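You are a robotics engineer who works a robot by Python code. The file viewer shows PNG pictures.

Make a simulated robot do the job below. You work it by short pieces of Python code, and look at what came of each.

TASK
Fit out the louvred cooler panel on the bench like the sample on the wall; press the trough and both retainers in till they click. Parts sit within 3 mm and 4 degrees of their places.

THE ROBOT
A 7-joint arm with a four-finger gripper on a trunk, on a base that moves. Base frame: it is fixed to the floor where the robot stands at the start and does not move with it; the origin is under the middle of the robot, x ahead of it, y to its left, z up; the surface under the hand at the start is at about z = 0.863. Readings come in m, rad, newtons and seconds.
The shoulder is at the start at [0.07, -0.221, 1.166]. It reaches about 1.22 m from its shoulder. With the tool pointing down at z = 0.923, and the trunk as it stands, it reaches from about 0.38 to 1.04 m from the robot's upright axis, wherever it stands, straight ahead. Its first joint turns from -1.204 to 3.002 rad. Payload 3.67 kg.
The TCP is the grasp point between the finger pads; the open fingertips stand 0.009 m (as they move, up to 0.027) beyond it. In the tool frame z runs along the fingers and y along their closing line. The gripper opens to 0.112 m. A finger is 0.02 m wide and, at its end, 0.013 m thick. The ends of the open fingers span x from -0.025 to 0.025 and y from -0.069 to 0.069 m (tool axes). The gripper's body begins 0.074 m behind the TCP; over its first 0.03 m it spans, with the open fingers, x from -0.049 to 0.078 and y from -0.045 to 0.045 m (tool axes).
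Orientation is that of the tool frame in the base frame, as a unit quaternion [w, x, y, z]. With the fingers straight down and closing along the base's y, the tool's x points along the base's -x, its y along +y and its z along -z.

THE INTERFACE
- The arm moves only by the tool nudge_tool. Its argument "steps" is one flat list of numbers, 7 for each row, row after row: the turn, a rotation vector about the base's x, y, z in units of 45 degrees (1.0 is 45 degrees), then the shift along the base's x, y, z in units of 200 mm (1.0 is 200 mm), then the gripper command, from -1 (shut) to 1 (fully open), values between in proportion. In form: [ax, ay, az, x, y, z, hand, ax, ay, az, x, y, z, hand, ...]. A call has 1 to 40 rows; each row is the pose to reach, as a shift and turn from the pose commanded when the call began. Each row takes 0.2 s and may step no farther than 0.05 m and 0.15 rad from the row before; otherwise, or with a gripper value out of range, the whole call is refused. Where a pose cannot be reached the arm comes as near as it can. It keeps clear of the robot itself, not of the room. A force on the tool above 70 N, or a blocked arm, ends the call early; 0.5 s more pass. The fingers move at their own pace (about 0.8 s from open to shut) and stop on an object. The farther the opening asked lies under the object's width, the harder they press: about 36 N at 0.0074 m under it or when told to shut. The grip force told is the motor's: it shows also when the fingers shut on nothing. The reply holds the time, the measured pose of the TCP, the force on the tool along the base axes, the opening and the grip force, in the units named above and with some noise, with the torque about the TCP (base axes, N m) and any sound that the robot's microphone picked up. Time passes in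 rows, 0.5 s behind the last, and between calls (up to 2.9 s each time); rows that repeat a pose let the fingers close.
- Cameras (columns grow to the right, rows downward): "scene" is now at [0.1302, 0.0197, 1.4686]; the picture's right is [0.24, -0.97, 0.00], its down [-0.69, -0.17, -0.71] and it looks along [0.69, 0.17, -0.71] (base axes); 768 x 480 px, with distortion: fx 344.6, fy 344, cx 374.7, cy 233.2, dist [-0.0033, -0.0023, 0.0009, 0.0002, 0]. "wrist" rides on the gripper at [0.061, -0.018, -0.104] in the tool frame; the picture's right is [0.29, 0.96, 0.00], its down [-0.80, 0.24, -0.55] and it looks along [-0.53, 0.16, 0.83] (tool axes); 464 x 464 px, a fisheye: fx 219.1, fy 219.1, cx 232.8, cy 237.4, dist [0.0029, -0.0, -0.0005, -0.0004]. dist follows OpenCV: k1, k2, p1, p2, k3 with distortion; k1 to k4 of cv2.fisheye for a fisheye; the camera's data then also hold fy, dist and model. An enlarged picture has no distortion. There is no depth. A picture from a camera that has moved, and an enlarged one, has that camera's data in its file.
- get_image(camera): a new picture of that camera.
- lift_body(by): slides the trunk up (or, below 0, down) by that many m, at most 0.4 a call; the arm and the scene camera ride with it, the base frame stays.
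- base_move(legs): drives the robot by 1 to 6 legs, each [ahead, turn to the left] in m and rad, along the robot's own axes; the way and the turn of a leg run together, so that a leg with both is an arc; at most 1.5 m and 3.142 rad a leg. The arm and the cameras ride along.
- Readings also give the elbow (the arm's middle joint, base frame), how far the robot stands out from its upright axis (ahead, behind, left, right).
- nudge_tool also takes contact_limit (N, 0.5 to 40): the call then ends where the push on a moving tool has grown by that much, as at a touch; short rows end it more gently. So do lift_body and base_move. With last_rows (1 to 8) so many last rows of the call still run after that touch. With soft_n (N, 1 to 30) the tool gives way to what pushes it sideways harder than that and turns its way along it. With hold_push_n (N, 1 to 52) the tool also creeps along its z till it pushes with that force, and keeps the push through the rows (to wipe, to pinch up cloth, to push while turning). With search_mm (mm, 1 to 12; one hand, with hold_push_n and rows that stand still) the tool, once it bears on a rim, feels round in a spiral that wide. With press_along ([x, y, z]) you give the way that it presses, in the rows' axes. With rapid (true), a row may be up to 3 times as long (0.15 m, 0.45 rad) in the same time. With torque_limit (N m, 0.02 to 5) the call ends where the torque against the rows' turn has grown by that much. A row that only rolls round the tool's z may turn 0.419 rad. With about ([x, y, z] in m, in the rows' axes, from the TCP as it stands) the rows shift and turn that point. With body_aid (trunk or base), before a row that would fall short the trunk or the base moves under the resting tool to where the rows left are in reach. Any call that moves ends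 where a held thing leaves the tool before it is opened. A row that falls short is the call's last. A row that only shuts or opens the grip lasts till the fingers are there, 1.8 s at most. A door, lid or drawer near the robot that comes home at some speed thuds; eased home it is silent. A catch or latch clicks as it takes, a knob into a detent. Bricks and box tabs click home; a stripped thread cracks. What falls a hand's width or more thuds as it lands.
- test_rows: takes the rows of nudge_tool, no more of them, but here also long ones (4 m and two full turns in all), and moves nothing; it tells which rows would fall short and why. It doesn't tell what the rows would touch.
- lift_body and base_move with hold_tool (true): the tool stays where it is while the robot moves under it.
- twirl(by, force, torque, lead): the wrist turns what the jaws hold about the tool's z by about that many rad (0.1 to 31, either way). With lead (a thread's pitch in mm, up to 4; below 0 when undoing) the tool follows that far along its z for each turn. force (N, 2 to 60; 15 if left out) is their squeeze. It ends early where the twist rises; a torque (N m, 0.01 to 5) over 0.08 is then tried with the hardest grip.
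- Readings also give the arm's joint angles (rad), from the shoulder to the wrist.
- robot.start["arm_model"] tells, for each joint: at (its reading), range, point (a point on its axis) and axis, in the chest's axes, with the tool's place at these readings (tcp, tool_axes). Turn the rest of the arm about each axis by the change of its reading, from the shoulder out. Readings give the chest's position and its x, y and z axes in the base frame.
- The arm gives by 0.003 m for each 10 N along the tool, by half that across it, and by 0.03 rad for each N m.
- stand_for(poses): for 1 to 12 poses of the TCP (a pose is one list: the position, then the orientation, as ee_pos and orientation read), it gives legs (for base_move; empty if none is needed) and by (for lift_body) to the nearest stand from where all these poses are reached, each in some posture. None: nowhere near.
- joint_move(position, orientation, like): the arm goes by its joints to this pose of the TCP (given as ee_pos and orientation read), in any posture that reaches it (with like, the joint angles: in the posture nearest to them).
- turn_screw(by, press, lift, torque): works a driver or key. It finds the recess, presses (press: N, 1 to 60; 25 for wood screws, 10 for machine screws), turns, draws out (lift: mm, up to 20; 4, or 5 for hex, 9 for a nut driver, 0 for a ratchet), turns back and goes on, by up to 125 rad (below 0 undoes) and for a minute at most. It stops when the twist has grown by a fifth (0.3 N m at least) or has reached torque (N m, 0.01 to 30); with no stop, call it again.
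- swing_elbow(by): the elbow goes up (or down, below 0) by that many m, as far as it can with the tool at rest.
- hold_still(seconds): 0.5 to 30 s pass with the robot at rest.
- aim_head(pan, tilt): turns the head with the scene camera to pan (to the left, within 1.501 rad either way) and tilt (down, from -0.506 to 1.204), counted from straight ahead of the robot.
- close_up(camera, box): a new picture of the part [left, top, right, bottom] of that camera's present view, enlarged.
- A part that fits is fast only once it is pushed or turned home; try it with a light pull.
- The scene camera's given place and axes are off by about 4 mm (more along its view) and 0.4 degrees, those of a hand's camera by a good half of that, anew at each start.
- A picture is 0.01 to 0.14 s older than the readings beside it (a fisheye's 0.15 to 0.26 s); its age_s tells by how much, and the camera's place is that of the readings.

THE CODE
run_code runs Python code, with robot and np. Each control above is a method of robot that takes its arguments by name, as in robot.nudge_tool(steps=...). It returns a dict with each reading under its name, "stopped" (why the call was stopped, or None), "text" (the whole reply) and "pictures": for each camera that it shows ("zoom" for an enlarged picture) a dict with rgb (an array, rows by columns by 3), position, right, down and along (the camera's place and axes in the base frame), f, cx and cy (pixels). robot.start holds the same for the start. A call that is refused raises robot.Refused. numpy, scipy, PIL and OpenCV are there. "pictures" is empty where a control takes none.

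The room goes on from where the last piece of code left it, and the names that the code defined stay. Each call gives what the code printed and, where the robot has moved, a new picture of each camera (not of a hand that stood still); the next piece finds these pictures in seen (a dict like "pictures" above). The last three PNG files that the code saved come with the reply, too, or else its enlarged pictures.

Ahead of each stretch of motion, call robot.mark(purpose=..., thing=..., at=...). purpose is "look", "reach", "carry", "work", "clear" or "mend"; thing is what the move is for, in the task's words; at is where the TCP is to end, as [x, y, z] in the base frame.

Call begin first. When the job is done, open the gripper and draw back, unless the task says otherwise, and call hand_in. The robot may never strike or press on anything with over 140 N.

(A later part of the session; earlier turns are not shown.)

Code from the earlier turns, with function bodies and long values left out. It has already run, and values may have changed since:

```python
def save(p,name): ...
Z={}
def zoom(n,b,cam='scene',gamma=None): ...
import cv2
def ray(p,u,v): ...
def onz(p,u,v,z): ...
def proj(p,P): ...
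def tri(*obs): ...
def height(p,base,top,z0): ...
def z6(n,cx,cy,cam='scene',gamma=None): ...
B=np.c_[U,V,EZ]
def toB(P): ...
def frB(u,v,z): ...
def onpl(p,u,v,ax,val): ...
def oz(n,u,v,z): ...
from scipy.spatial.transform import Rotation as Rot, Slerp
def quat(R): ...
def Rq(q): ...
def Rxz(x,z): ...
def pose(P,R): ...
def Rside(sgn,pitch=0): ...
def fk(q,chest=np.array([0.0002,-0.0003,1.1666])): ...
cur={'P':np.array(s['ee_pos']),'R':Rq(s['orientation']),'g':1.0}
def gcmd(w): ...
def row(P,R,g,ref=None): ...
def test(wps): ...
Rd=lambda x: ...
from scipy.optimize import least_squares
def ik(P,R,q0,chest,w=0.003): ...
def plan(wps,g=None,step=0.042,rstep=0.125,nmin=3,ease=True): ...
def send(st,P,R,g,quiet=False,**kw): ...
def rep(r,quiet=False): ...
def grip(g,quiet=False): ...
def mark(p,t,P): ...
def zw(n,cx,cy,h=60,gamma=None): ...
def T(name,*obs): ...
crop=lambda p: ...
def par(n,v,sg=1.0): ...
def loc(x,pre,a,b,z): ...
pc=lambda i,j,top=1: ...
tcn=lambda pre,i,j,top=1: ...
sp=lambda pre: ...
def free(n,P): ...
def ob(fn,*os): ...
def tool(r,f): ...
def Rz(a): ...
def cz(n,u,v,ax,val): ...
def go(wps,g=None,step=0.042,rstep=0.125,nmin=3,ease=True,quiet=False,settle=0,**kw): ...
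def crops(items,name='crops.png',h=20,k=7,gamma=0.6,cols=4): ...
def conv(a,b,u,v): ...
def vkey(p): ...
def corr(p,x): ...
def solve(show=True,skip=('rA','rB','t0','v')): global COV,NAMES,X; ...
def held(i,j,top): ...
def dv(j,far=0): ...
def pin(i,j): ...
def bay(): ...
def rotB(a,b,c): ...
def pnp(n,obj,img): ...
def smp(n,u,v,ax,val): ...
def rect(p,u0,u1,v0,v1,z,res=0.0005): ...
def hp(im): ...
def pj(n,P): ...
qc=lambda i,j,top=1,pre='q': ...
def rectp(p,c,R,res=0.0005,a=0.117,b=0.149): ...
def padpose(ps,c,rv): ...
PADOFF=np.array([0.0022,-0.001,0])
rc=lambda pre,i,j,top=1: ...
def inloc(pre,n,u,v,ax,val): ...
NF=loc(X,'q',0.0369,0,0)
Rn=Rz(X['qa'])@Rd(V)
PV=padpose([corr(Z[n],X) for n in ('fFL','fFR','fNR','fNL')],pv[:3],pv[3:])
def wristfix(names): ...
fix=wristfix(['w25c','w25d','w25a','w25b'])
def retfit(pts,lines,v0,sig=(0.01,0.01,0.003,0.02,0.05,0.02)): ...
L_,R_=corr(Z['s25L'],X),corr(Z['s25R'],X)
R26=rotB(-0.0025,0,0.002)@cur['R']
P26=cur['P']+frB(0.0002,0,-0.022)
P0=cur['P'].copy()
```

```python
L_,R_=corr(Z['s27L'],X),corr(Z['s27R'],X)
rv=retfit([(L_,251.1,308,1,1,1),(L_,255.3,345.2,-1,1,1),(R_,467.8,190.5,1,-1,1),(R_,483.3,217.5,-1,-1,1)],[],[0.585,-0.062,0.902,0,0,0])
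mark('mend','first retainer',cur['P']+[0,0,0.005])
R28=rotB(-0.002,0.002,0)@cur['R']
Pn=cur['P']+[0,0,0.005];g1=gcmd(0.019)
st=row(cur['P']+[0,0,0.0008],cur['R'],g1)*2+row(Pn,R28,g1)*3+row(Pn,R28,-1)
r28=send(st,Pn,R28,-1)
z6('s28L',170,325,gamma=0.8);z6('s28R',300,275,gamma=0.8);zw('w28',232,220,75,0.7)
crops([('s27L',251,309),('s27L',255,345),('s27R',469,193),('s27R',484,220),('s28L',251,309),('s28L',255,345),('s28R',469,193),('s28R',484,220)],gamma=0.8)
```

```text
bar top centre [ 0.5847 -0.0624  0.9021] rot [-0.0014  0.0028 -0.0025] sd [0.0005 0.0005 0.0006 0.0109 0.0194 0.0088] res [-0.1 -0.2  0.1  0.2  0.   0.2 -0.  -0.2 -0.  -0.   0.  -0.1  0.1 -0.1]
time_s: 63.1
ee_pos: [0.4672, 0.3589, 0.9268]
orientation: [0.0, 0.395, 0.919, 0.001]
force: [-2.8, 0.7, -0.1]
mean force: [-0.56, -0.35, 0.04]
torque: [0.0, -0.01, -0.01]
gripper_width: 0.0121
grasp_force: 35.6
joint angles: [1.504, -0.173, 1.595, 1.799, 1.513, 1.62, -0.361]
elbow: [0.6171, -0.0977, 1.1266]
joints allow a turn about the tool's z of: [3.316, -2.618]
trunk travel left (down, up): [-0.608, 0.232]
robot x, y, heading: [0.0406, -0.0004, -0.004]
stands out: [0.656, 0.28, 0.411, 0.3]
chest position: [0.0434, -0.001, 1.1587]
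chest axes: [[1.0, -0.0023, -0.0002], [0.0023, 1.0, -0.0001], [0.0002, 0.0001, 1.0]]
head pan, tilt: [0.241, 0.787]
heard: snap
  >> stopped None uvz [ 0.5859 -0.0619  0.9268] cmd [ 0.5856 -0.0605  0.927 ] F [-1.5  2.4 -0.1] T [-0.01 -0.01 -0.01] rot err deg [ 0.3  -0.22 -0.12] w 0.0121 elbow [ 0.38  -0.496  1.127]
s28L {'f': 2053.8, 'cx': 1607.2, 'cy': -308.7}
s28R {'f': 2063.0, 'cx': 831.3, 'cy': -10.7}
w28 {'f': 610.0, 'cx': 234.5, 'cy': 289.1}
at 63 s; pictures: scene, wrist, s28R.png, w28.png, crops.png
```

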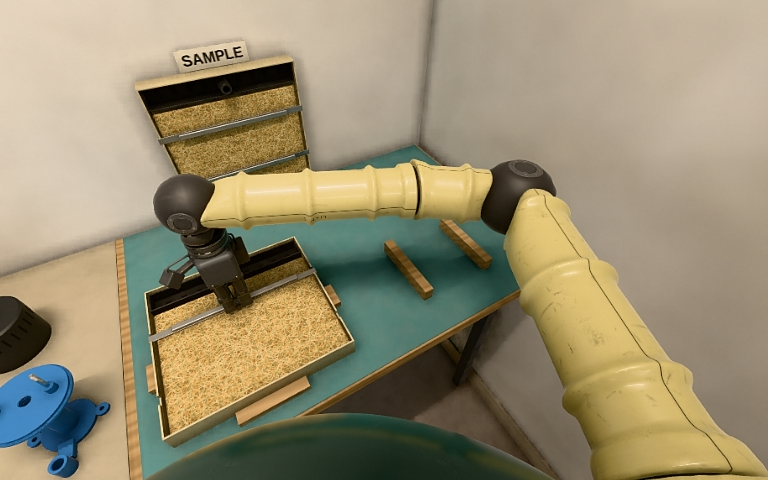

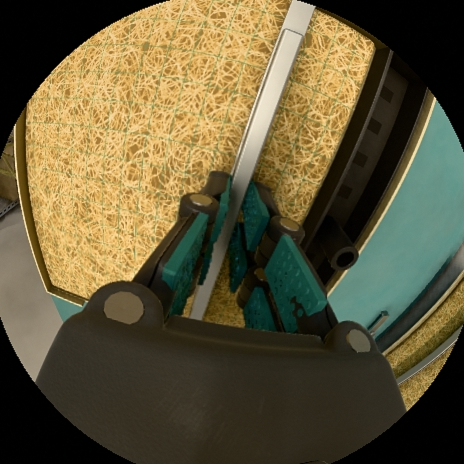

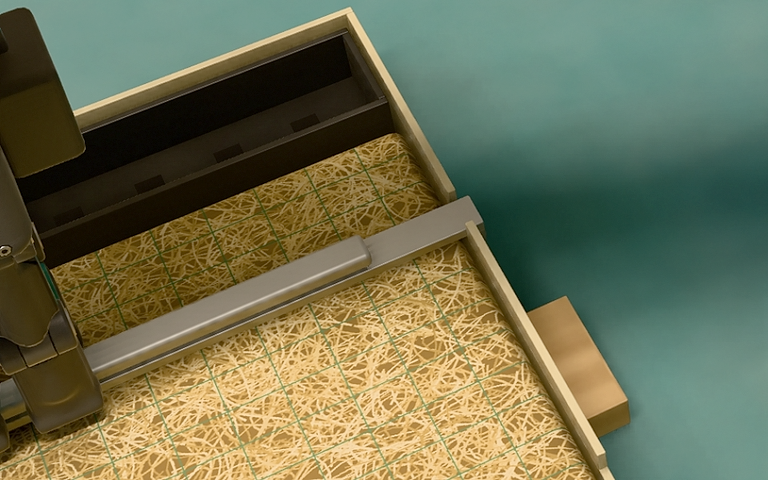

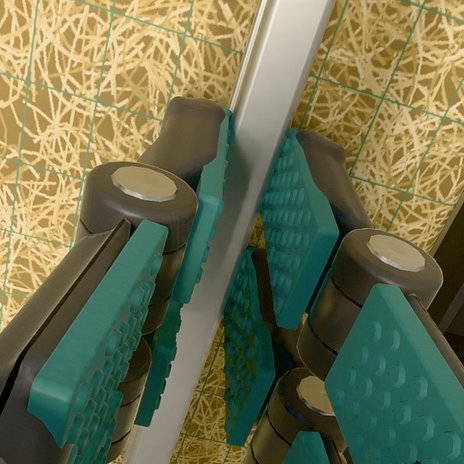

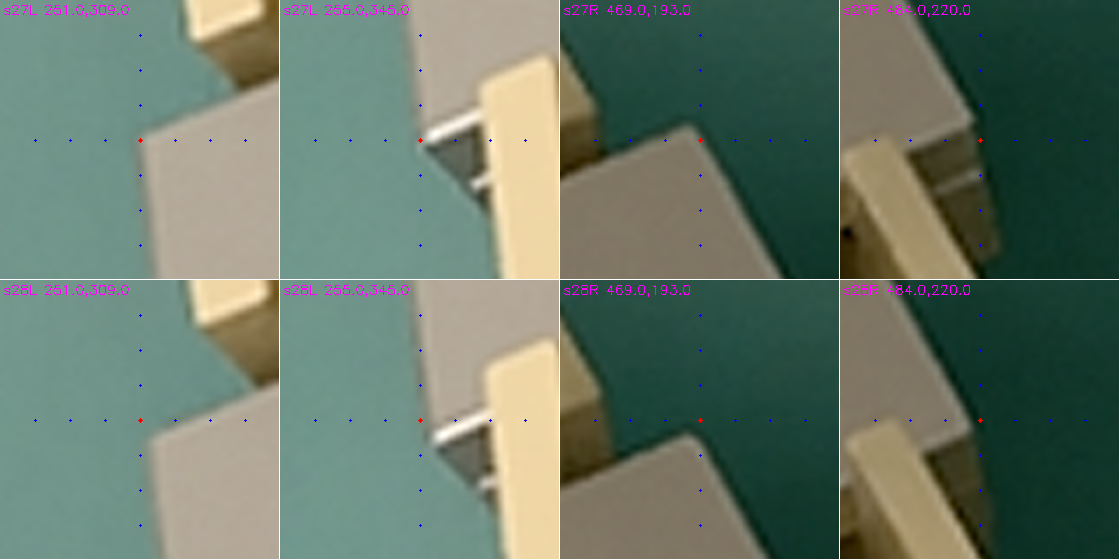

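```python
mark('work','first retainer',cur['P'])
P0=cur['P'].copy()
r29=go([(P0+[0,0,-0.006],cur['R'])],step=0.002,ease=False)
r30=go([(P0+[0,0,0.003],cur['R'])],step=0.003,ease=False,settle=2)
z6('s30L',170,325,gamma=0.8);z6('s30R',300,275,gamma=0.8);z6('s30NR',335,330);z6('s30NL',185,410)
crops([('s28L',251,309),('s28L',255,345),('s28R',469,193),('s28R',484,220),('s30L',251,309),('s30L',255,345),('s30R',469,193),('s30R',484,220),pj('s30L',qc(1,1)(X)),pj('s30R',qc(1,-1)(X)),pj('s30NR',qc(-1,-1)(X)),pj('s30NL',qc(-1,1)(X))],gamma=0.8)
PV=padpose([corr(Z[n],X) for n in ('s30L','s30R','s30NR','s30NL')],PV[:3],PV[3:])
print('pad centre rel panel',PV[:3]+PADOFF-[X['qu'],X['qv'],X['pz']])
```

```text
time_s: 64.0
ee_pos: [0.4672, 0.3589, 0.9268]
orientation: [0.0, 0.395, 0.919, 0.001]
force: [-0.3, 3.1, 11.0]
torque: [-0.05, 0.01, 0.05]
gripper_width: 0.0121
grasp_force: 36.0
joint angles: [1.504, -0.173, 1.595, 1.799, 1.513, 1.618, -0.363]
elbow: [0.6181, -0.0996, 1.1279]
joints allow a turn about the tool's z of: [3.316, -2.618]
trunk travel left (down, up): [-0.608, 0.232]
robot x, y, heading: [0.0406, -0.0004, -0.004]
stands out: [0.655, 0.28, 0.411, 0.3]
chest position: [0.0423, 0.0001, 1.1592]
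chest axes: [[1.0, -0.0023, 0.0003], [0.0023, 1.0, 0.0], [-0.0003, 0.0, 1.0]]
head pan, tilt: [0.241, 0.787]
  >> stopped None uvz [ 0.5859 -0.0619  0.9268] cmd [ 0.5856 -0.0605  0.921 ] F [ 1.9  2.5 11. ] T [-0.03  0.04  0.05] rot err deg [ 0.3  -0.22 -0.12] w 0.0121 elbow [ 0.379 -0.498  1.128]
time_s: 65.3
ee_pos: [0.467, 0.3583, 0.9314]
orientation: [-0.001, 0.395, 0.919, 0.001]
force: [-2.1, 0.3, -1.0]
mean force: [-1.51, 1.03, -2.26]
torque: [0.0, 0.07, 0.04]
gripper_width: 0.0121
grasp_force: 36.0
joint angles: [1.51, -0.171, 1.599, 1.801, 1.52, 1.621, -0.363]
elbow: [0.6189, -0.0975, 1.129]
joints allow a turn about the tool's z of: [3.316, -2.618]
trunk travel left (down, up): [-0.608, 0.232]
robot x, y, heading: [0.0406, -0.0004, -0.004]
stands out: [0.655, 0.28, 0.41, 0.3]
chest position: [0.0425, 0.0002, 1.1591]
chest axes: [[1.0, -0.0024, 0.0], [0.0024, 1.0, -0.0001], [0.0, 0.0001, 1.0]]
head pan, tilt: [0.241, 0.787]
heard: pop
  >> stopped None uvz [ 0.5853 -0.0622  0.9314] cmd [ 0.5856 -0.0605  0.93  ] F [-1.3  1.7 -1. ] T [0.05 0.05 0.04] rot err deg [ 0.41 -0.17 -0.12] w 0.0121 elbow [ 0.381 -0.497  1.129]
s30L {'f': 2053.8, 'cx': 1607.2, 'cy': -308.7}
s30R {'f': 2063.0, 'cx': 831.3, 'cy': -10.7}
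s30NR {'f': 2063.0, 'cx': 621.9, 'cy': -340.4}
s30NL {'f': 2045.8, 'cx': 1514.1, 'cy': -813.6}
pad top centre [ 0.519  -0.0621  0.896 ] rot deg [ 0.07  0.08 -0.09] n [35, 26, 47, 19] rms 0.09
pad centre rel panel [-0.0269 -0.0012 -0.0085]
at 65 s; pictures: scene, wrist, s30NR.png, s30NL.png, crops.png
```

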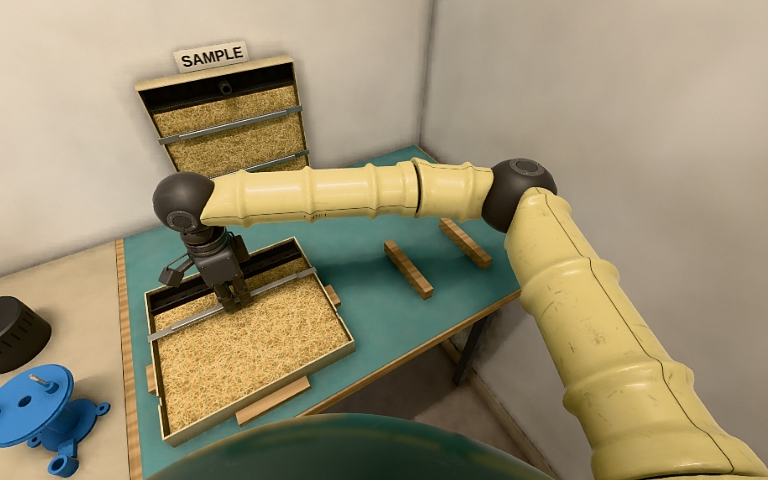

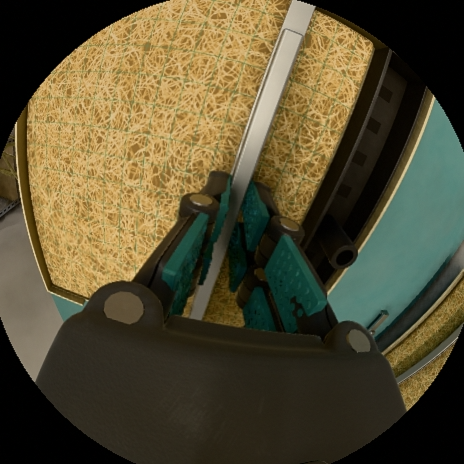

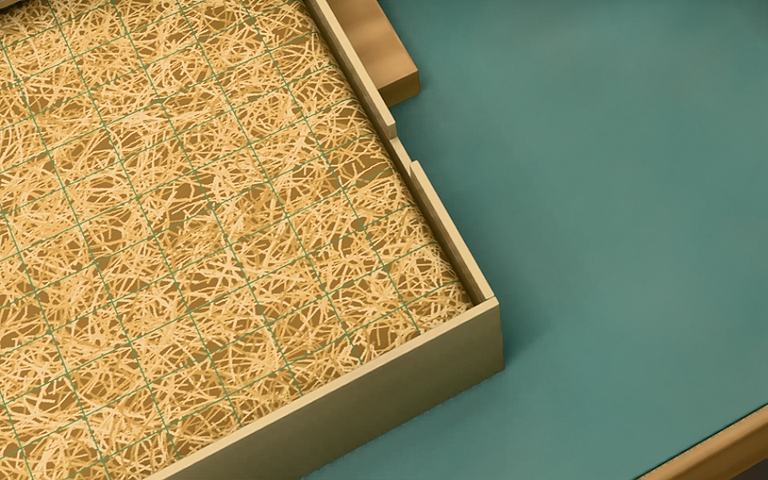

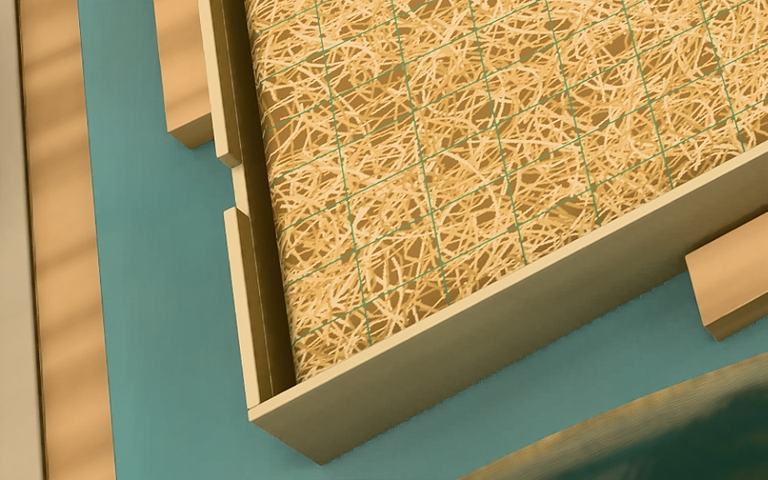

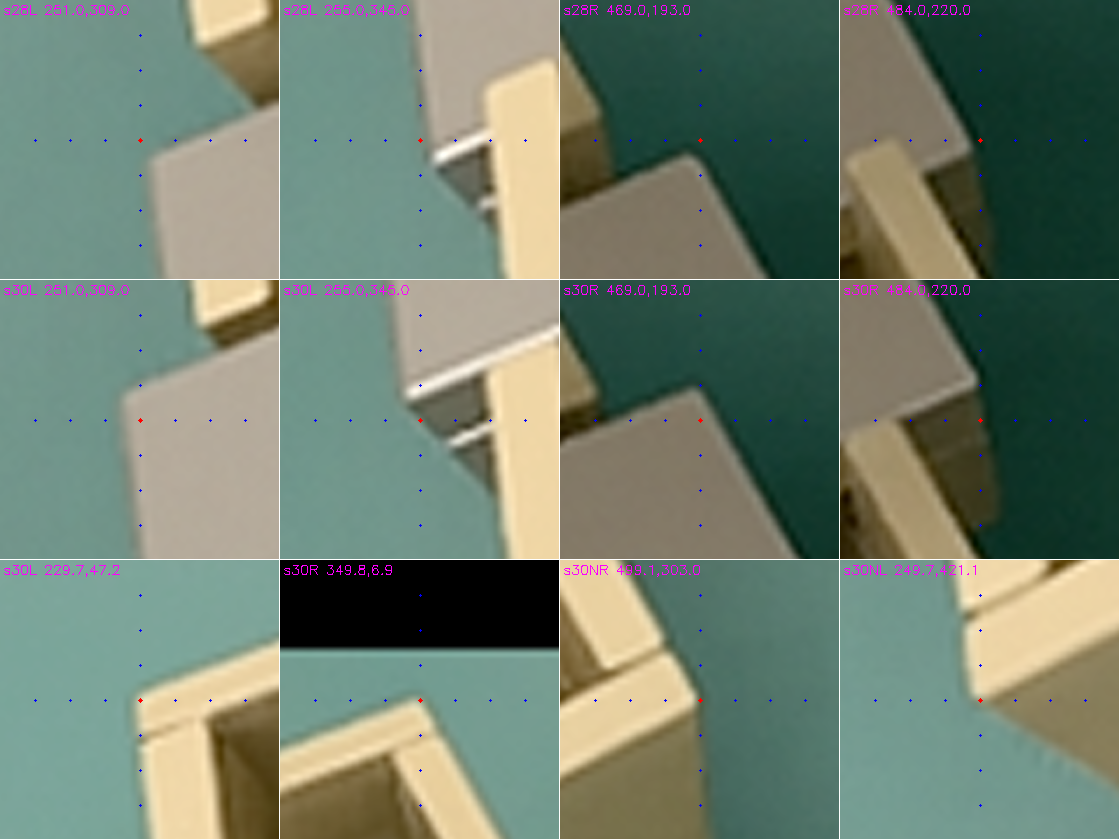

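```python
mark('mend','first retainer',P0)
r31=go([(cur['P']+frB(0,0.0006,0.014),cur['R'])],step=0.006,ease=False,settle=1)
z6('s31L',170,325,gamma=0.8);z6('s31R',300,275,gamma=0.8)
def track(ref,n,u,v,guess,h=9,sr=14):
    a=np.asarray(Z[ref]['rgb']).astype(np.float32);b=np.asarray(Z[n]['rgb']).astype(np.float32)
    t=cv2.getRectSubPix(a,(2*h+1,2*h+1),(u,v));w=cv2.getRectSubPix(b,(2*(h+sr)+1,)*2,tuple(map(float,guess)))
    m=cv2.matchTemplate(w,t,cv2.TM_CCOEFF_NORMED);m2=cv2.resize(m,None,fx=5,fy=5,interpolation=cv2.INTER_CUBIC);i,j=np.unravel_index(m2.argmax(),m2.shape)
    return guess[0]+(j-2)/5-sr,guess[1]+(i-2)/5-sr
REFP=[('s25L',220,279.3,1,1,1),('s25L',224.2,316.5,-1,1,1),('s25L',241,334.7,-1,1,0),('s25R',460.2,162.2,1,-1,1),('s25R',475.4,189,-1,-1,1),('s25R',479.4,209.2,-1,-1,0)]
pts=[];it=[]
for n,u,v,i,j,t in REFP:
    m=n.replace('25','31');q=track(n,m,u,v,(u,v));pts.append((corr(Z[m],X),*q,i,j,t));it.append((m,*q))
crops(it)
rv=retfit(pts,[],[0.585,-0.062,0.900+r31['ee_pos'][2]-0.9268,0,0,0],sig=(0.01,0.01,0.001,0.003,0.02,0.02))
```

```text
time_s: 66.3
ee_pos: [0.4661, 0.3578, 0.9437]
orientation: [0.0, 0.395, 0.919, 0.001]
force: [-0.1, 0.1, -0.5]
torque: [-0.02, 0.0, -0.01]
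gripper_width: 0.0121
grasp_force: 36.1
joint angles: [1.525, -0.173, 1.616, 1.801, 1.538, 1.632, -0.36]
elbow: [0.619, -0.0979, 1.1374]
joints allow a turn about the tool's z of: [3.316, -2.618]
trunk travel left (down, up): [-0.608, 0.232]
robot x, y, heading: [0.0406, -0.0004, -0.004]
stands out: [0.655, 0.28, 0.41, 0.3]
chest position: [0.0427, 0.0, 1.159]
chest axes: [[1.0, -0.0024, -0.0002], [0.0024, 1.0, 0.0001], [0.0002, -0.0001, 1.0]]
head pan, tilt: [0.241, 0.787]
  >> stopped None uvz [ 0.5843 -0.062   0.9437] cmd [ 0.5856 -0.0599  0.944 ] F [-0.   0.1 -0.5] T [-0.01  0.01 -0.01] rot err deg [ 0.3  -0.22 -0.12] w 0.0121 elbow [ 0.381 -0.498  1.137]
s31L {'f': 2053.8, 'cx': 1607.2, 'cy': -308.7}
s31R {'f': 2063.0, 'cx': 831.3, 'cy': -10.7}
bar top centre [ 0.5844 -0.0621  0.918 ] rot [ 0.0004  0.0128 -0.0021] sd [0.0002 0.0002 0.0003 0.0029 0.013  0.0025] res [ 0.4  0.   0.   0.5 -0.2 -0.6 -0.4  0.9  0.2  0.6 -0.1 -1.4 -0.1 -0.
  1.1  0.1  0.6 -0.1]
at 66 s; pictures: scene, wrist, s31L.png, s31R.png, crops.png
```

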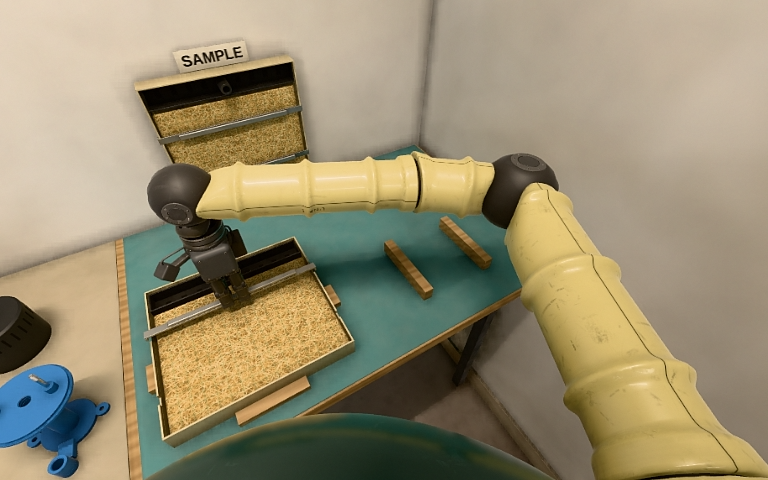

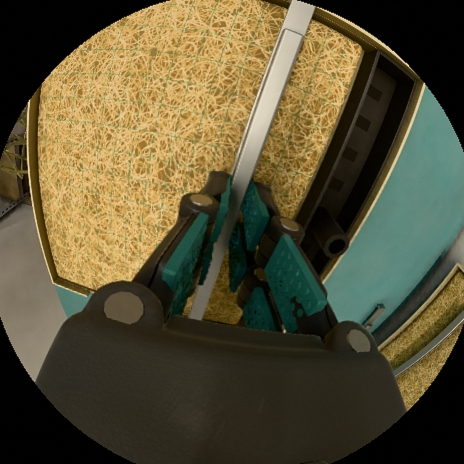

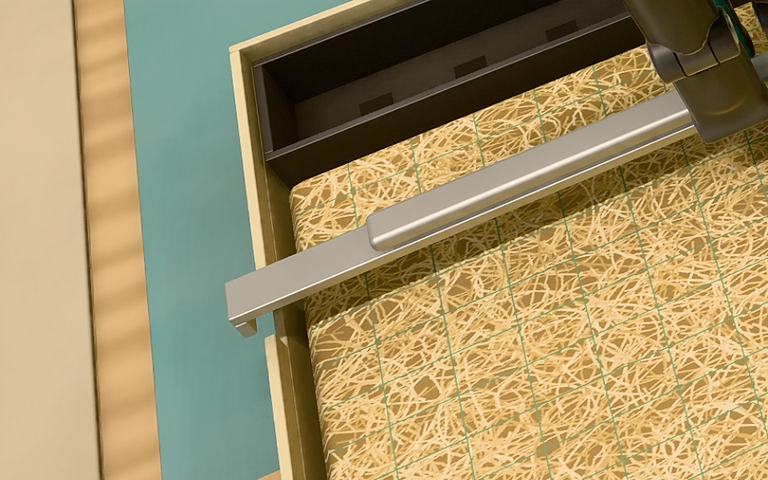

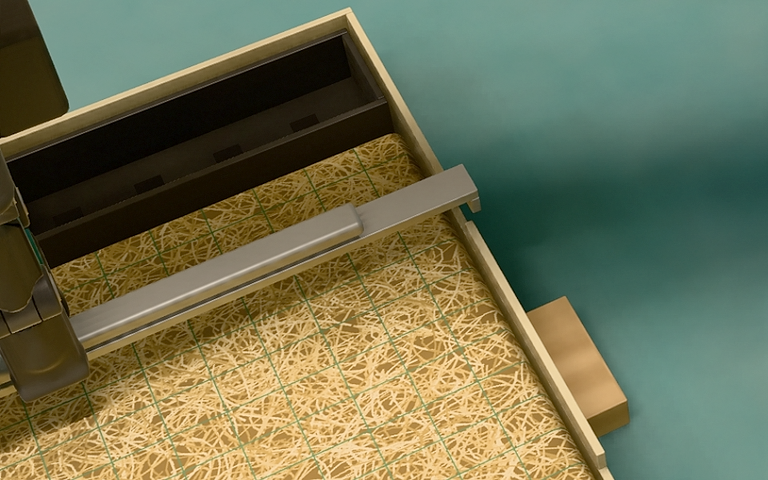

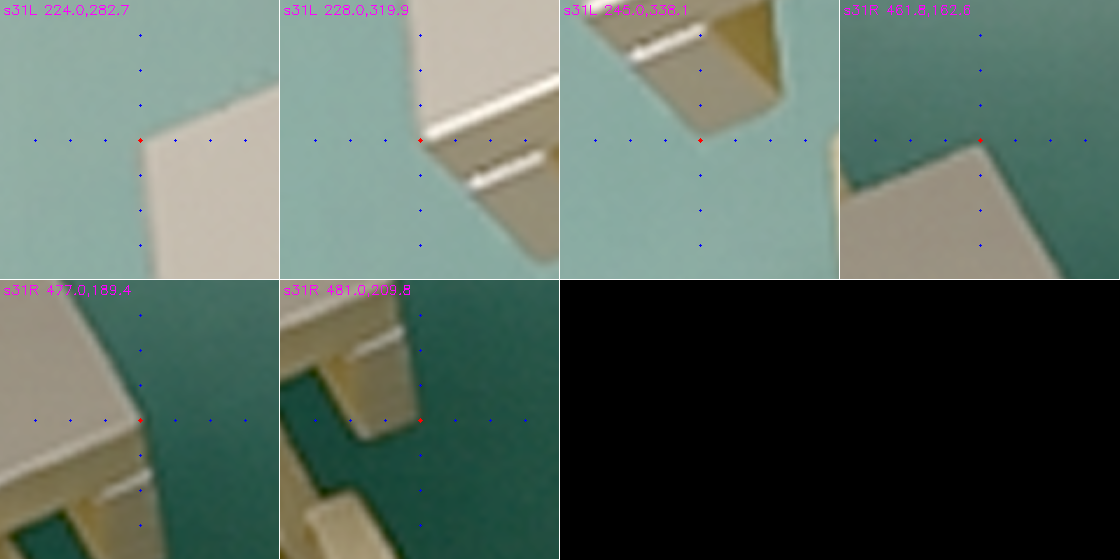

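```python
mark('work','first retainer',P0)
r32=go([(cur['P']+frB(0.0004,0.0002,-0.029),cur['R'])],step=0.003,contact_limit=25,ease=False)
z6('s32L',170,325,gamma=0.8);z6('s32R',300,275,gamma=0.8)
crops([('s28L',251,309),('s28L',255,345),('s28R',469,193),('s28R',484,220),('s32L',251,309),('s32L',255,345),('s32R',469,193),('s32R',484,220)],gamma=0.8)
```

```text
time_s: 69.0
ee_pos: [0.4655, 0.3584, 0.9262]
orientation: [0.0, 0.395, 0.919, 0.001]
force: [-0.9, -2.9, 0.8]
torque: [-0.03, -0.05, 0.02]
gripper_width: 0.0121
grasp_force: 36.0
joint angles: [1.496, -0.173, 1.592, 1.798, 1.504, 1.62, -0.363]
elbow: [0.6182, -0.097, 1.1281]
joints allow a turn about the tool's z of: [3.316, -2.618]
trunk travel left (down, up): [-0.614, 0.226]
robot x, y, heading: [0.0406, -0.0004, -0.004]
stands out: [0.655, 0.28, 0.411, 0.3]
chest position: [0.043, -0.0017, 1.164]
chest axes: [[1.0, -0.0025, -0.0001], [0.0025, 1.0, 0.0004], [0.0, -0.0004, 1.0]]
head pan, tilt: [0.241, 0.787]
heard: snap
stopped in row 10: the force on the tool changed by as much as was asked; the commanded pose now lies on the row's line, as far along as the tool got
  >> stopped stopped in row 10: the force on the tool changed by as much as was asked; the commanded pose now lies on the row's line, as far along as the tool got uvz [ 0.5843 -0.0611  0.9262] cmd [ 0.5843 -0.0611  0.9262] F [-2.7 -1.5  0.8] T [-0.06 -0.02  0.02] rot err deg [ 0.3  -0.22 -0.12] w 0.0121 elbow [ 0.381 -0.496  1.128]
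s32L {'f': 2053.8, 'cx': 1607.2, 'cy': -308.7}
s32R {'f': 2063.0, 'cx': 831.3, 'cy': -10.7}
at 69 s; pictures: scene, wrist, s32L.png, s32R.png, crops.png
```

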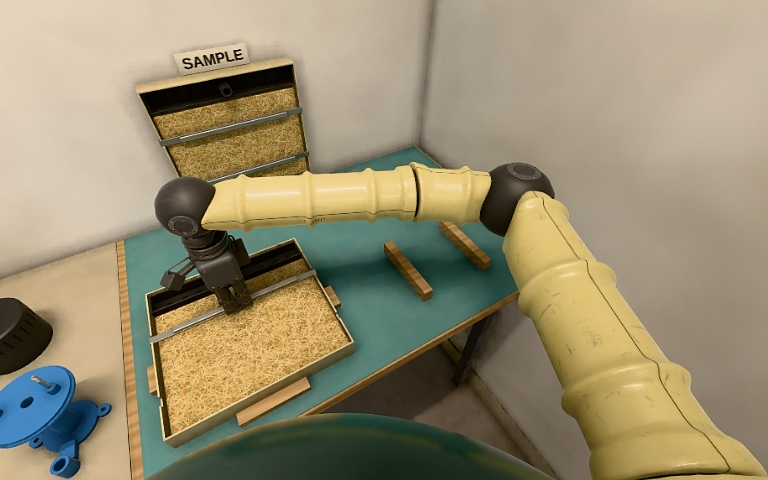

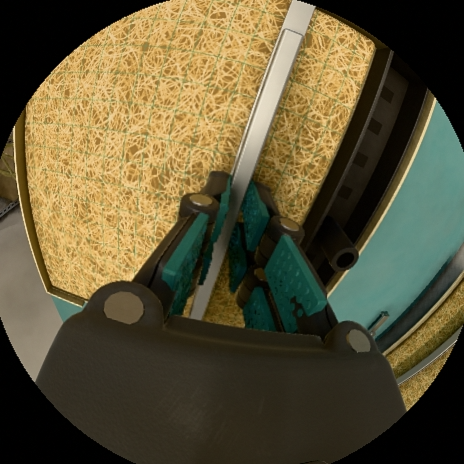

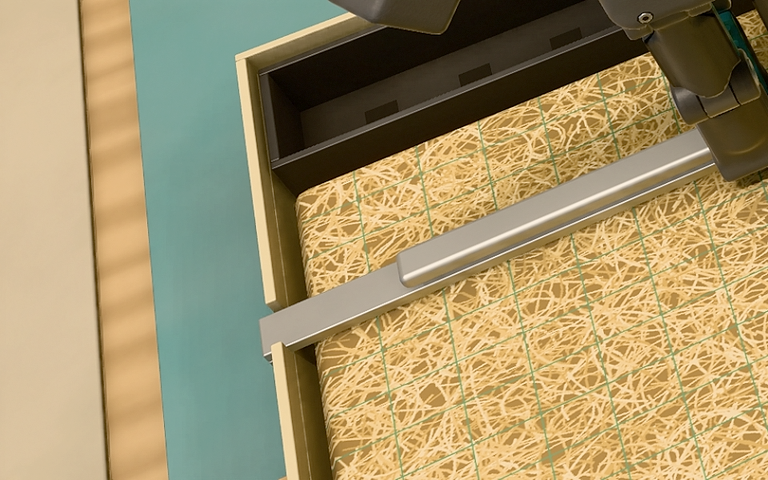

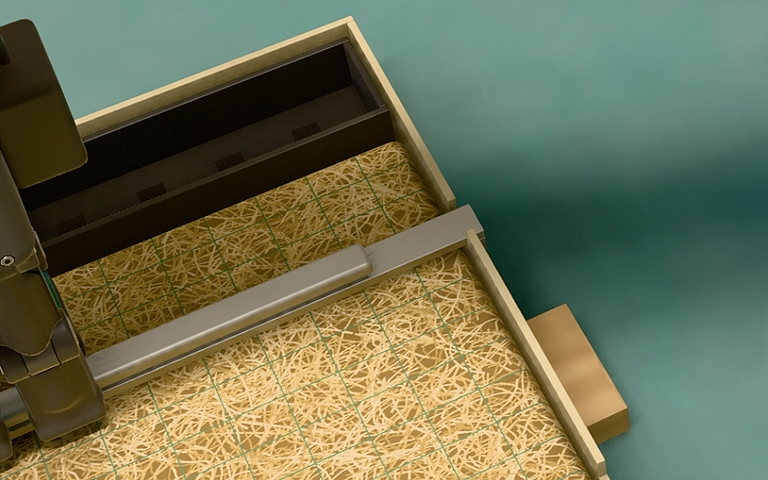

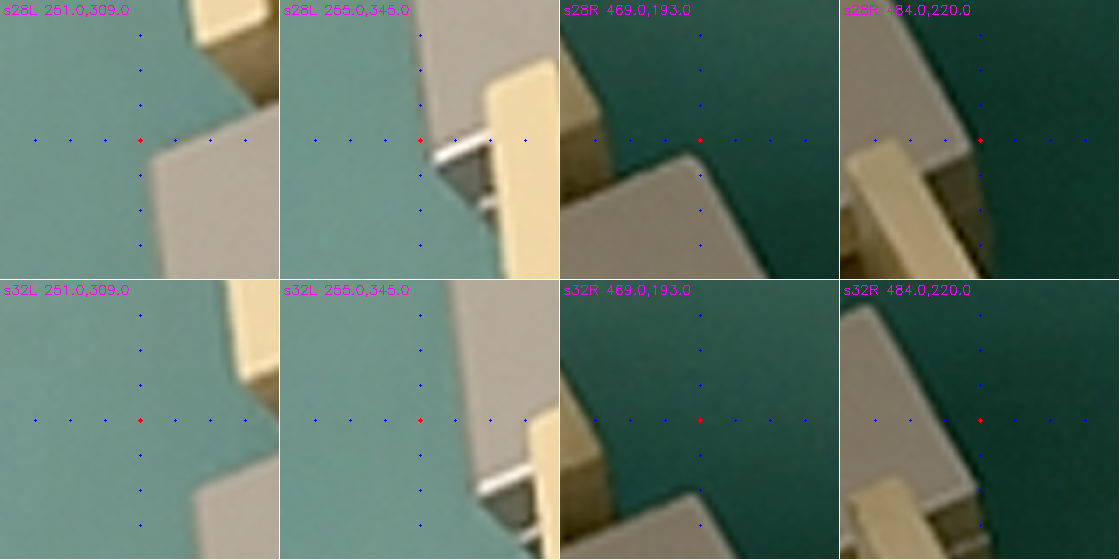

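```python
P0=cur['P'].copy()
r33=go([(P0+[0,0,0.004],cur['R'])],step=0.002,ease=False,nmin=2,settle=2)
z6('s33L',170,325,gamma=0.8);z6('s33R',300,275,gamma=0.8)
crops([('s32L',262,316),('s32L',236,56),('s32R',463,202),('s32R',351,16),('s33L',262,316),('s33L',236,56),('s33R',463,202),('s33R',351,16)],gamma=0.8)
```

```text
time_s: 70.1
ee_pos: [0.4655, 0.3584, 0.9262]
orientation: [0.0, 0.395, 0.919, 0.0]
force: [-0.7, -2.3, -7.2]
mean force: [-0.46, -4.09, -6.36]
torque: [0.01, -0.06, 0.0]
gripper_width: 0.0121
grasp_force: 35.3
joint angles: [1.496, -0.173, 1.592, 1.799, 1.506, 1.62, -0.361]
elbow: [0.6182, -0.097, 1.1281]
joints allow a turn about the tool's z of: [3.316, -2.618]
trunk travel left (down, up): [-0.614, 0.226]
robot x, y, heading: [0.0406, -0.0004, -0.004]
stands out: [0.656, 0.28, 0.411, 0.3]
chest position: [0.0433, -0.0014, 1.1643]
chest axes: [[1.0, -0.0023, -0.0004], [0.0023, 1.0, 0.0001], [0.0004, -0.0001, 1.0]]
head pan, tilt: [0.241, 0.787]
  >> stopped None uvz [ 0.5843 -0.0611  0.9262] cmd [ 0.5843 -0.0611  0.9302] F [-2.1 -1.2 -7.2] T [-0.03 -0.05  0.  ] rot err deg [ 0.26 -0.11 -0.12] w 0.0121 elbow [ 0.381 -0.496  1.128]
s33L {'f': 2053.8, 'cx': 1607.2, 'cy': -308.7}
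s33R {'f': 2063.0, 'cx': 831.3, 'cy': -10.7}
at 70 s; pictures: scene, wrist, s33L.png, s33R.png, crops.png
```

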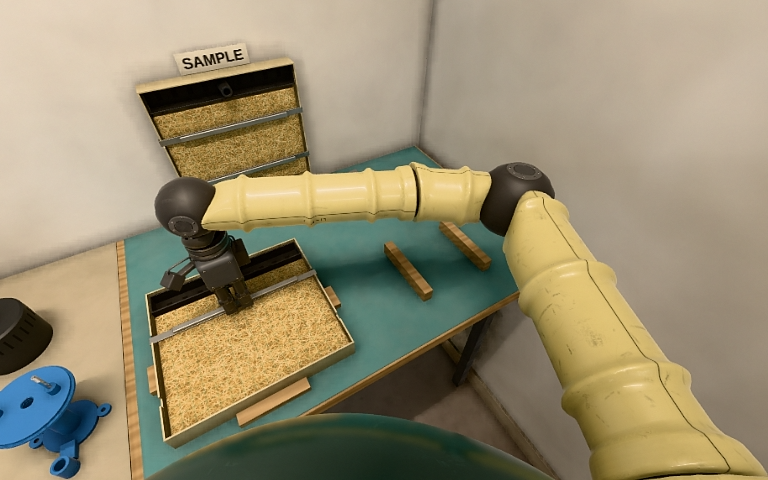

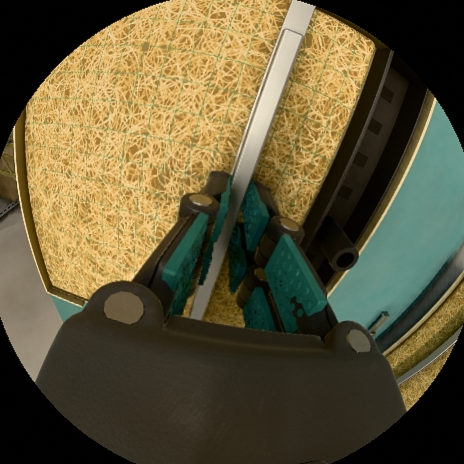

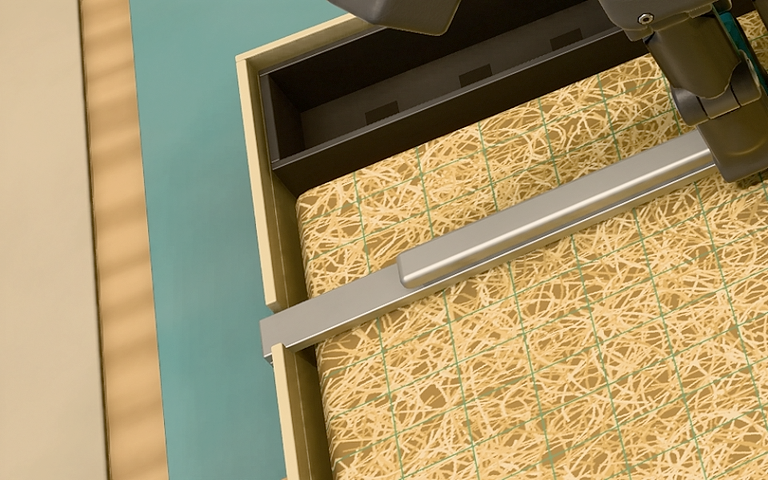

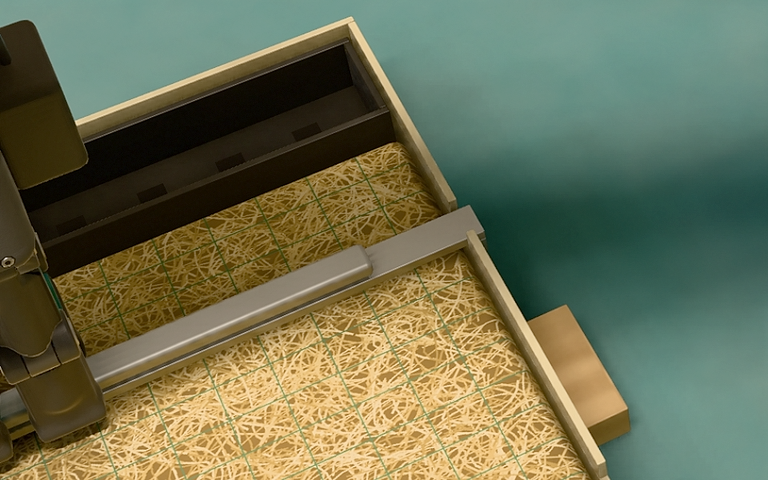

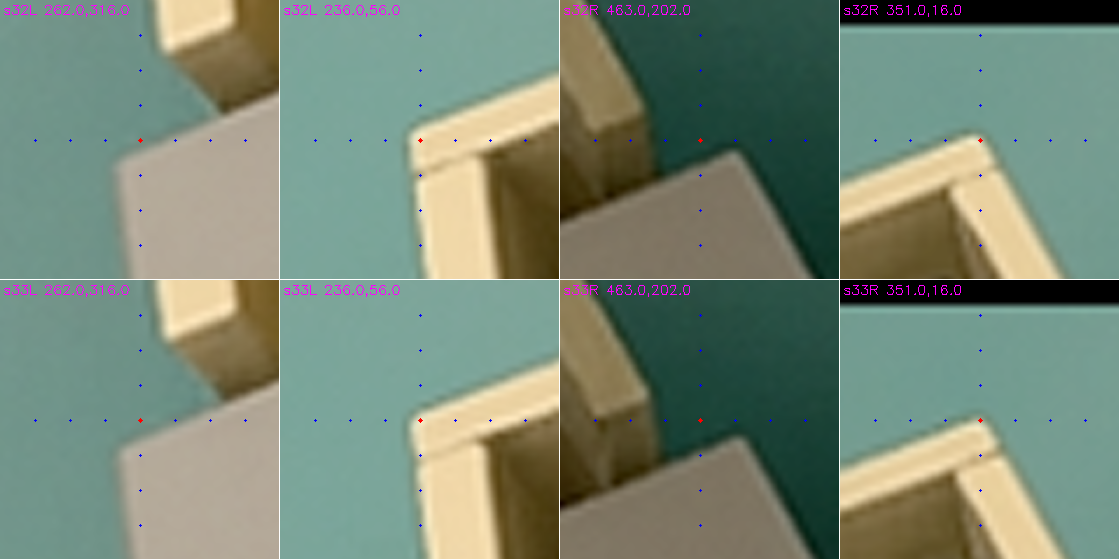

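```python
Pc=frB(0.521,-0.063,0.9215)
mark('clear','first retainer',cur['P']+[0,0,0.015])
grip(gcmd(0.024),quiet=True)
mark('mend','pad',Pc)
r34=go([(cur['P']+frB(-0.001,0,0.016),cur['R']),(Pc+frB(0.006,0,0.022),Rn),(Pc+[0,0,0.007],Rn)],step=0.02,quiet=True)
r35=go([(Pc+[0,0,-0.002],Rn)],step=0.0015,contact_limit=2.5,ease=False)
def padnow(tag):
    global PV
    ns=[tag+k for k in 'abcd']
    for n,c in zip(ns,[(175,325),(300,275),(335,330),(190,410)]): Z[n]=robot.close_up(camera='scene',box=[c[0]-64,c[1]-40,c[0]+64,c[1]+40])['pictures']['zoom']
    PV=padpose([corr(Z[n],X) for n in ns],PV[:3],PV[3:])
    e=[]
    for n,ref,uv,(i,j) in zip(ns,('fFL','fFR','fNR','fNL'),[(267.8,100.6),(292.6,78.8),(499.6,314.6),(319.4,399.2)],[(1,1),(1,-1),(-1,-1),(-1,1)]):
        q=track(ref,n,*uv,pj(n,qc(i,j)(X))[1:],h=6,sr=8);e.append((cz(n,*q,2,X['pz'])-toB(qc(i,j)(X)))[:2])
    print('panel corner shifts mm',(np.array(e)*1000).round(1).tolist())
    print('pad centre rel panel',PV[:3]+PADOFF-[X['qu'],X['qv'],X['pz']]-np.r_[np.median(e,0),0],'(sample -0.0242, 0.0002)')
padnow('p35')
```

```text
>> stopped None uvz [ 0.5844 -0.0614  0.926 ] cmd [ 0.5843 -0.0611  0.9302] F [ 0.2  0.1 -0.7] T [ 0.02 -0.01  0.  ] rot err deg [ 0.26 -0.11 -0.12] w 0.0235 elbow [ 0.381 -0.496  1.128]
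  >> stopped None uvz [ 0.5218 -0.0631  0.9276] cmd [ 0.521  -0.063   0.9285] F [-0.1  0.6  0.5] T [ 0.04  0.01 -0.03] rot err deg [-0.02 -0.26 -0.16] w 0.0235 elbow [ 0.368 -0.52   1.127]
time_s: 74.6
ee_pos: [0.4216, 0.3142, 0.9233]
orientation: [0.0, 0.395, 0.919, 0.001]
force: [0.0, -0.2, 1.2]
torque: [-0.04, 0.04, -0.02]
gripper_width: 0.0235
grasp_force: 0.1
joint angles: [1.489, -0.122, 1.581, 1.96, 1.503, 1.621, -0.251]
elbow: [0.6223, -0.1216, 1.1214]
joints allow a turn about the tool's z of: [3.316, -2.618]
trunk travel left (down, up): [-0.613, 0.227]
robot x, y, heading: [0.0406, -0.0004, -0.004]
stands out: [0.664, 0.28, 0.368, 0.3]
chest position: [0.0439, -0.0006, 1.1639]
chest axes: [[1.0, -0.0023, -0.0001], [0.0023, 1.0, 0.0001], [0.0001, -0.0001, 1.0]]
head pan, tilt: [0.241, 0.787]
stopped in row 6: the force on the tool changed by as much as was asked; the commanded pose now lies on the row's line, as far along as the tool got
  >> stopped stopped in row 6: the force on the tool changed by as much as was asked; the commanded pose now lies on the row's line, as far along as the tool got uvz [ 0.522  -0.0629  0.9233] cmd [ 0.522  -0.0629  0.9233] F [-0.1 -0.1  1.2] T [-0.    0.06 -0.02] rot err deg [ 0.05 -0.11 -0.01] w 0.0235 elbow [ 0.367 -0.517  1.121]
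pad top centre [ 0.5187 -0.0621  0.896 ] rot deg [ 0.07  0.08 -0.1 ] n [29, 25, 51, 21] rms 0.1
panel corner shifts mm [[0.2, 0.2], [-2.1, 0.9], [-0.4, 0.1], [-0.2, 0.3]]
pad centre rel panel [-0.0268 -0.0015 -0.0085] (sample -0.0242, 0.0002)
at 75 s; pictures: scene, wrist, 221_zoom.png, 222_zoom.png, 223_zoom.png
```

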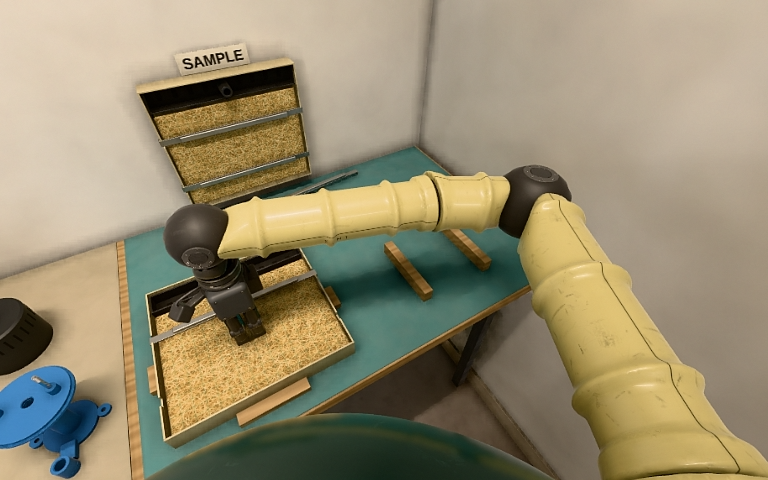

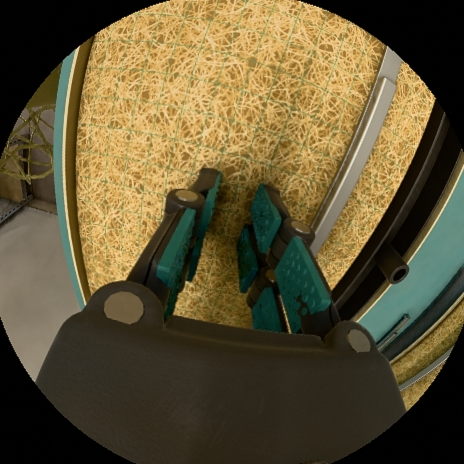

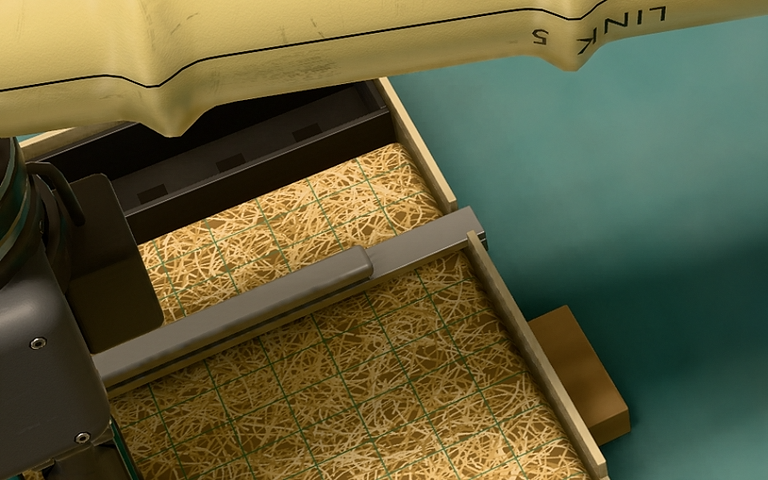

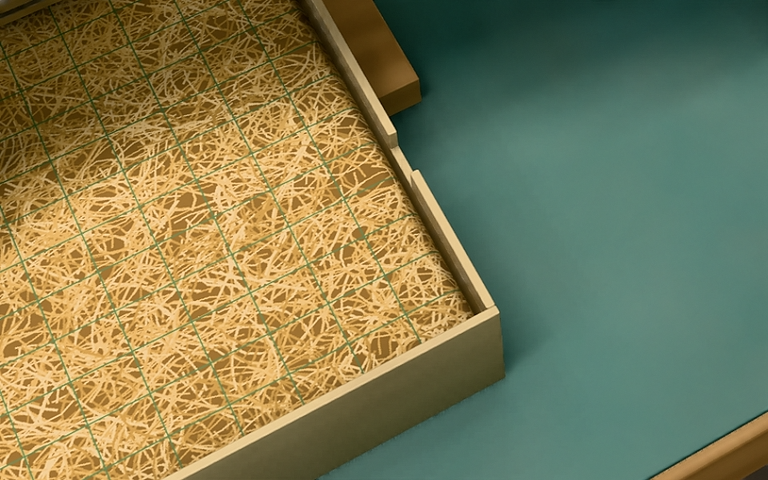

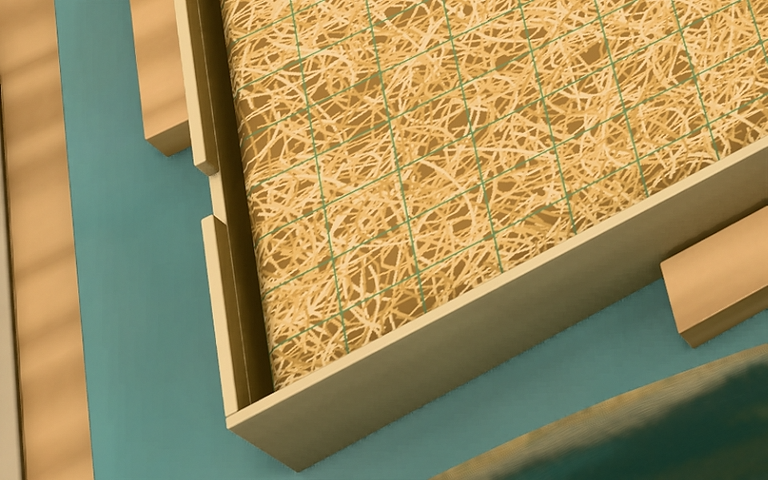

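```python
Pd=cur['P']+[0,0,-0.002];Pe=Pd+frB(0.003,0.0019,0)
st=row(Pd,Rn,cur['g'])+row((Pd+Pe)/2,Rn,cur['g'])+row(Pe,Rn,cur['g'])
r36=send(st,Pe,Rn,cur['g'])
padnow('p36');save(Z['p36b'],'a.png')
```

```text
time_s: 75.4
ee_pos: [0.4222, 0.3176, 0.9228]
orientation: [0.0, 0.395, 0.919, 0.001]
force: [-0.9, -1.5, 3.5]
torque: [-0.01, 0.05, 0.0]
gripper_width: 0.0235
grasp_force: 0.1
joint angles: [1.491, -0.129, 1.581, 1.95, 1.504, 1.62, -0.255]
elbow: [0.6211, -0.1213, 1.125]
joints allow a turn about the tool's z of: [3.316, -2.618]
trunk travel left (down, up): [-0.613, 0.227]
robot x, y, heading: [0.0406, -0.0004, -0.004]
stands out: [0.663, 0.28, 0.371, 0.3]
chest position: [0.0438, -0.0006, 1.164]
chest axes: [[1.0, -0.0024, -0.0001], [0.0024, 1.0, 0.0001], [0.0001, -0.0001, 1.0]]
head pan, tilt: [0.241, 0.787]
  >> stopped None uvz [ 0.5248 -0.0609  0.9228] cmd [ 0.525  -0.061   0.9213] F [-1.7 -0.5  3.5] T [0.03 0.04 0.  ] rot err deg [ 0.05 -0.11 -0.01] w 0.0235 elbow [ 0.366 -0.516  1.125]
pad top centre [ 0.5215 -0.06    0.896 ] rot deg [ 0.06  0.06 -0.09] n [33, 27, 48, 20] rms 0.09
panel corner shifts mm [[0.1, 0.3], [-1.8, 2.6], [-0.3, 0.2], [-0.2, 0.3]]
pad centre rel panel [-0.0241  0.0005 -0.0085] (sample -0.0242, 0.0002)
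at 75 s; pictures: scene, wrist, a.png
```

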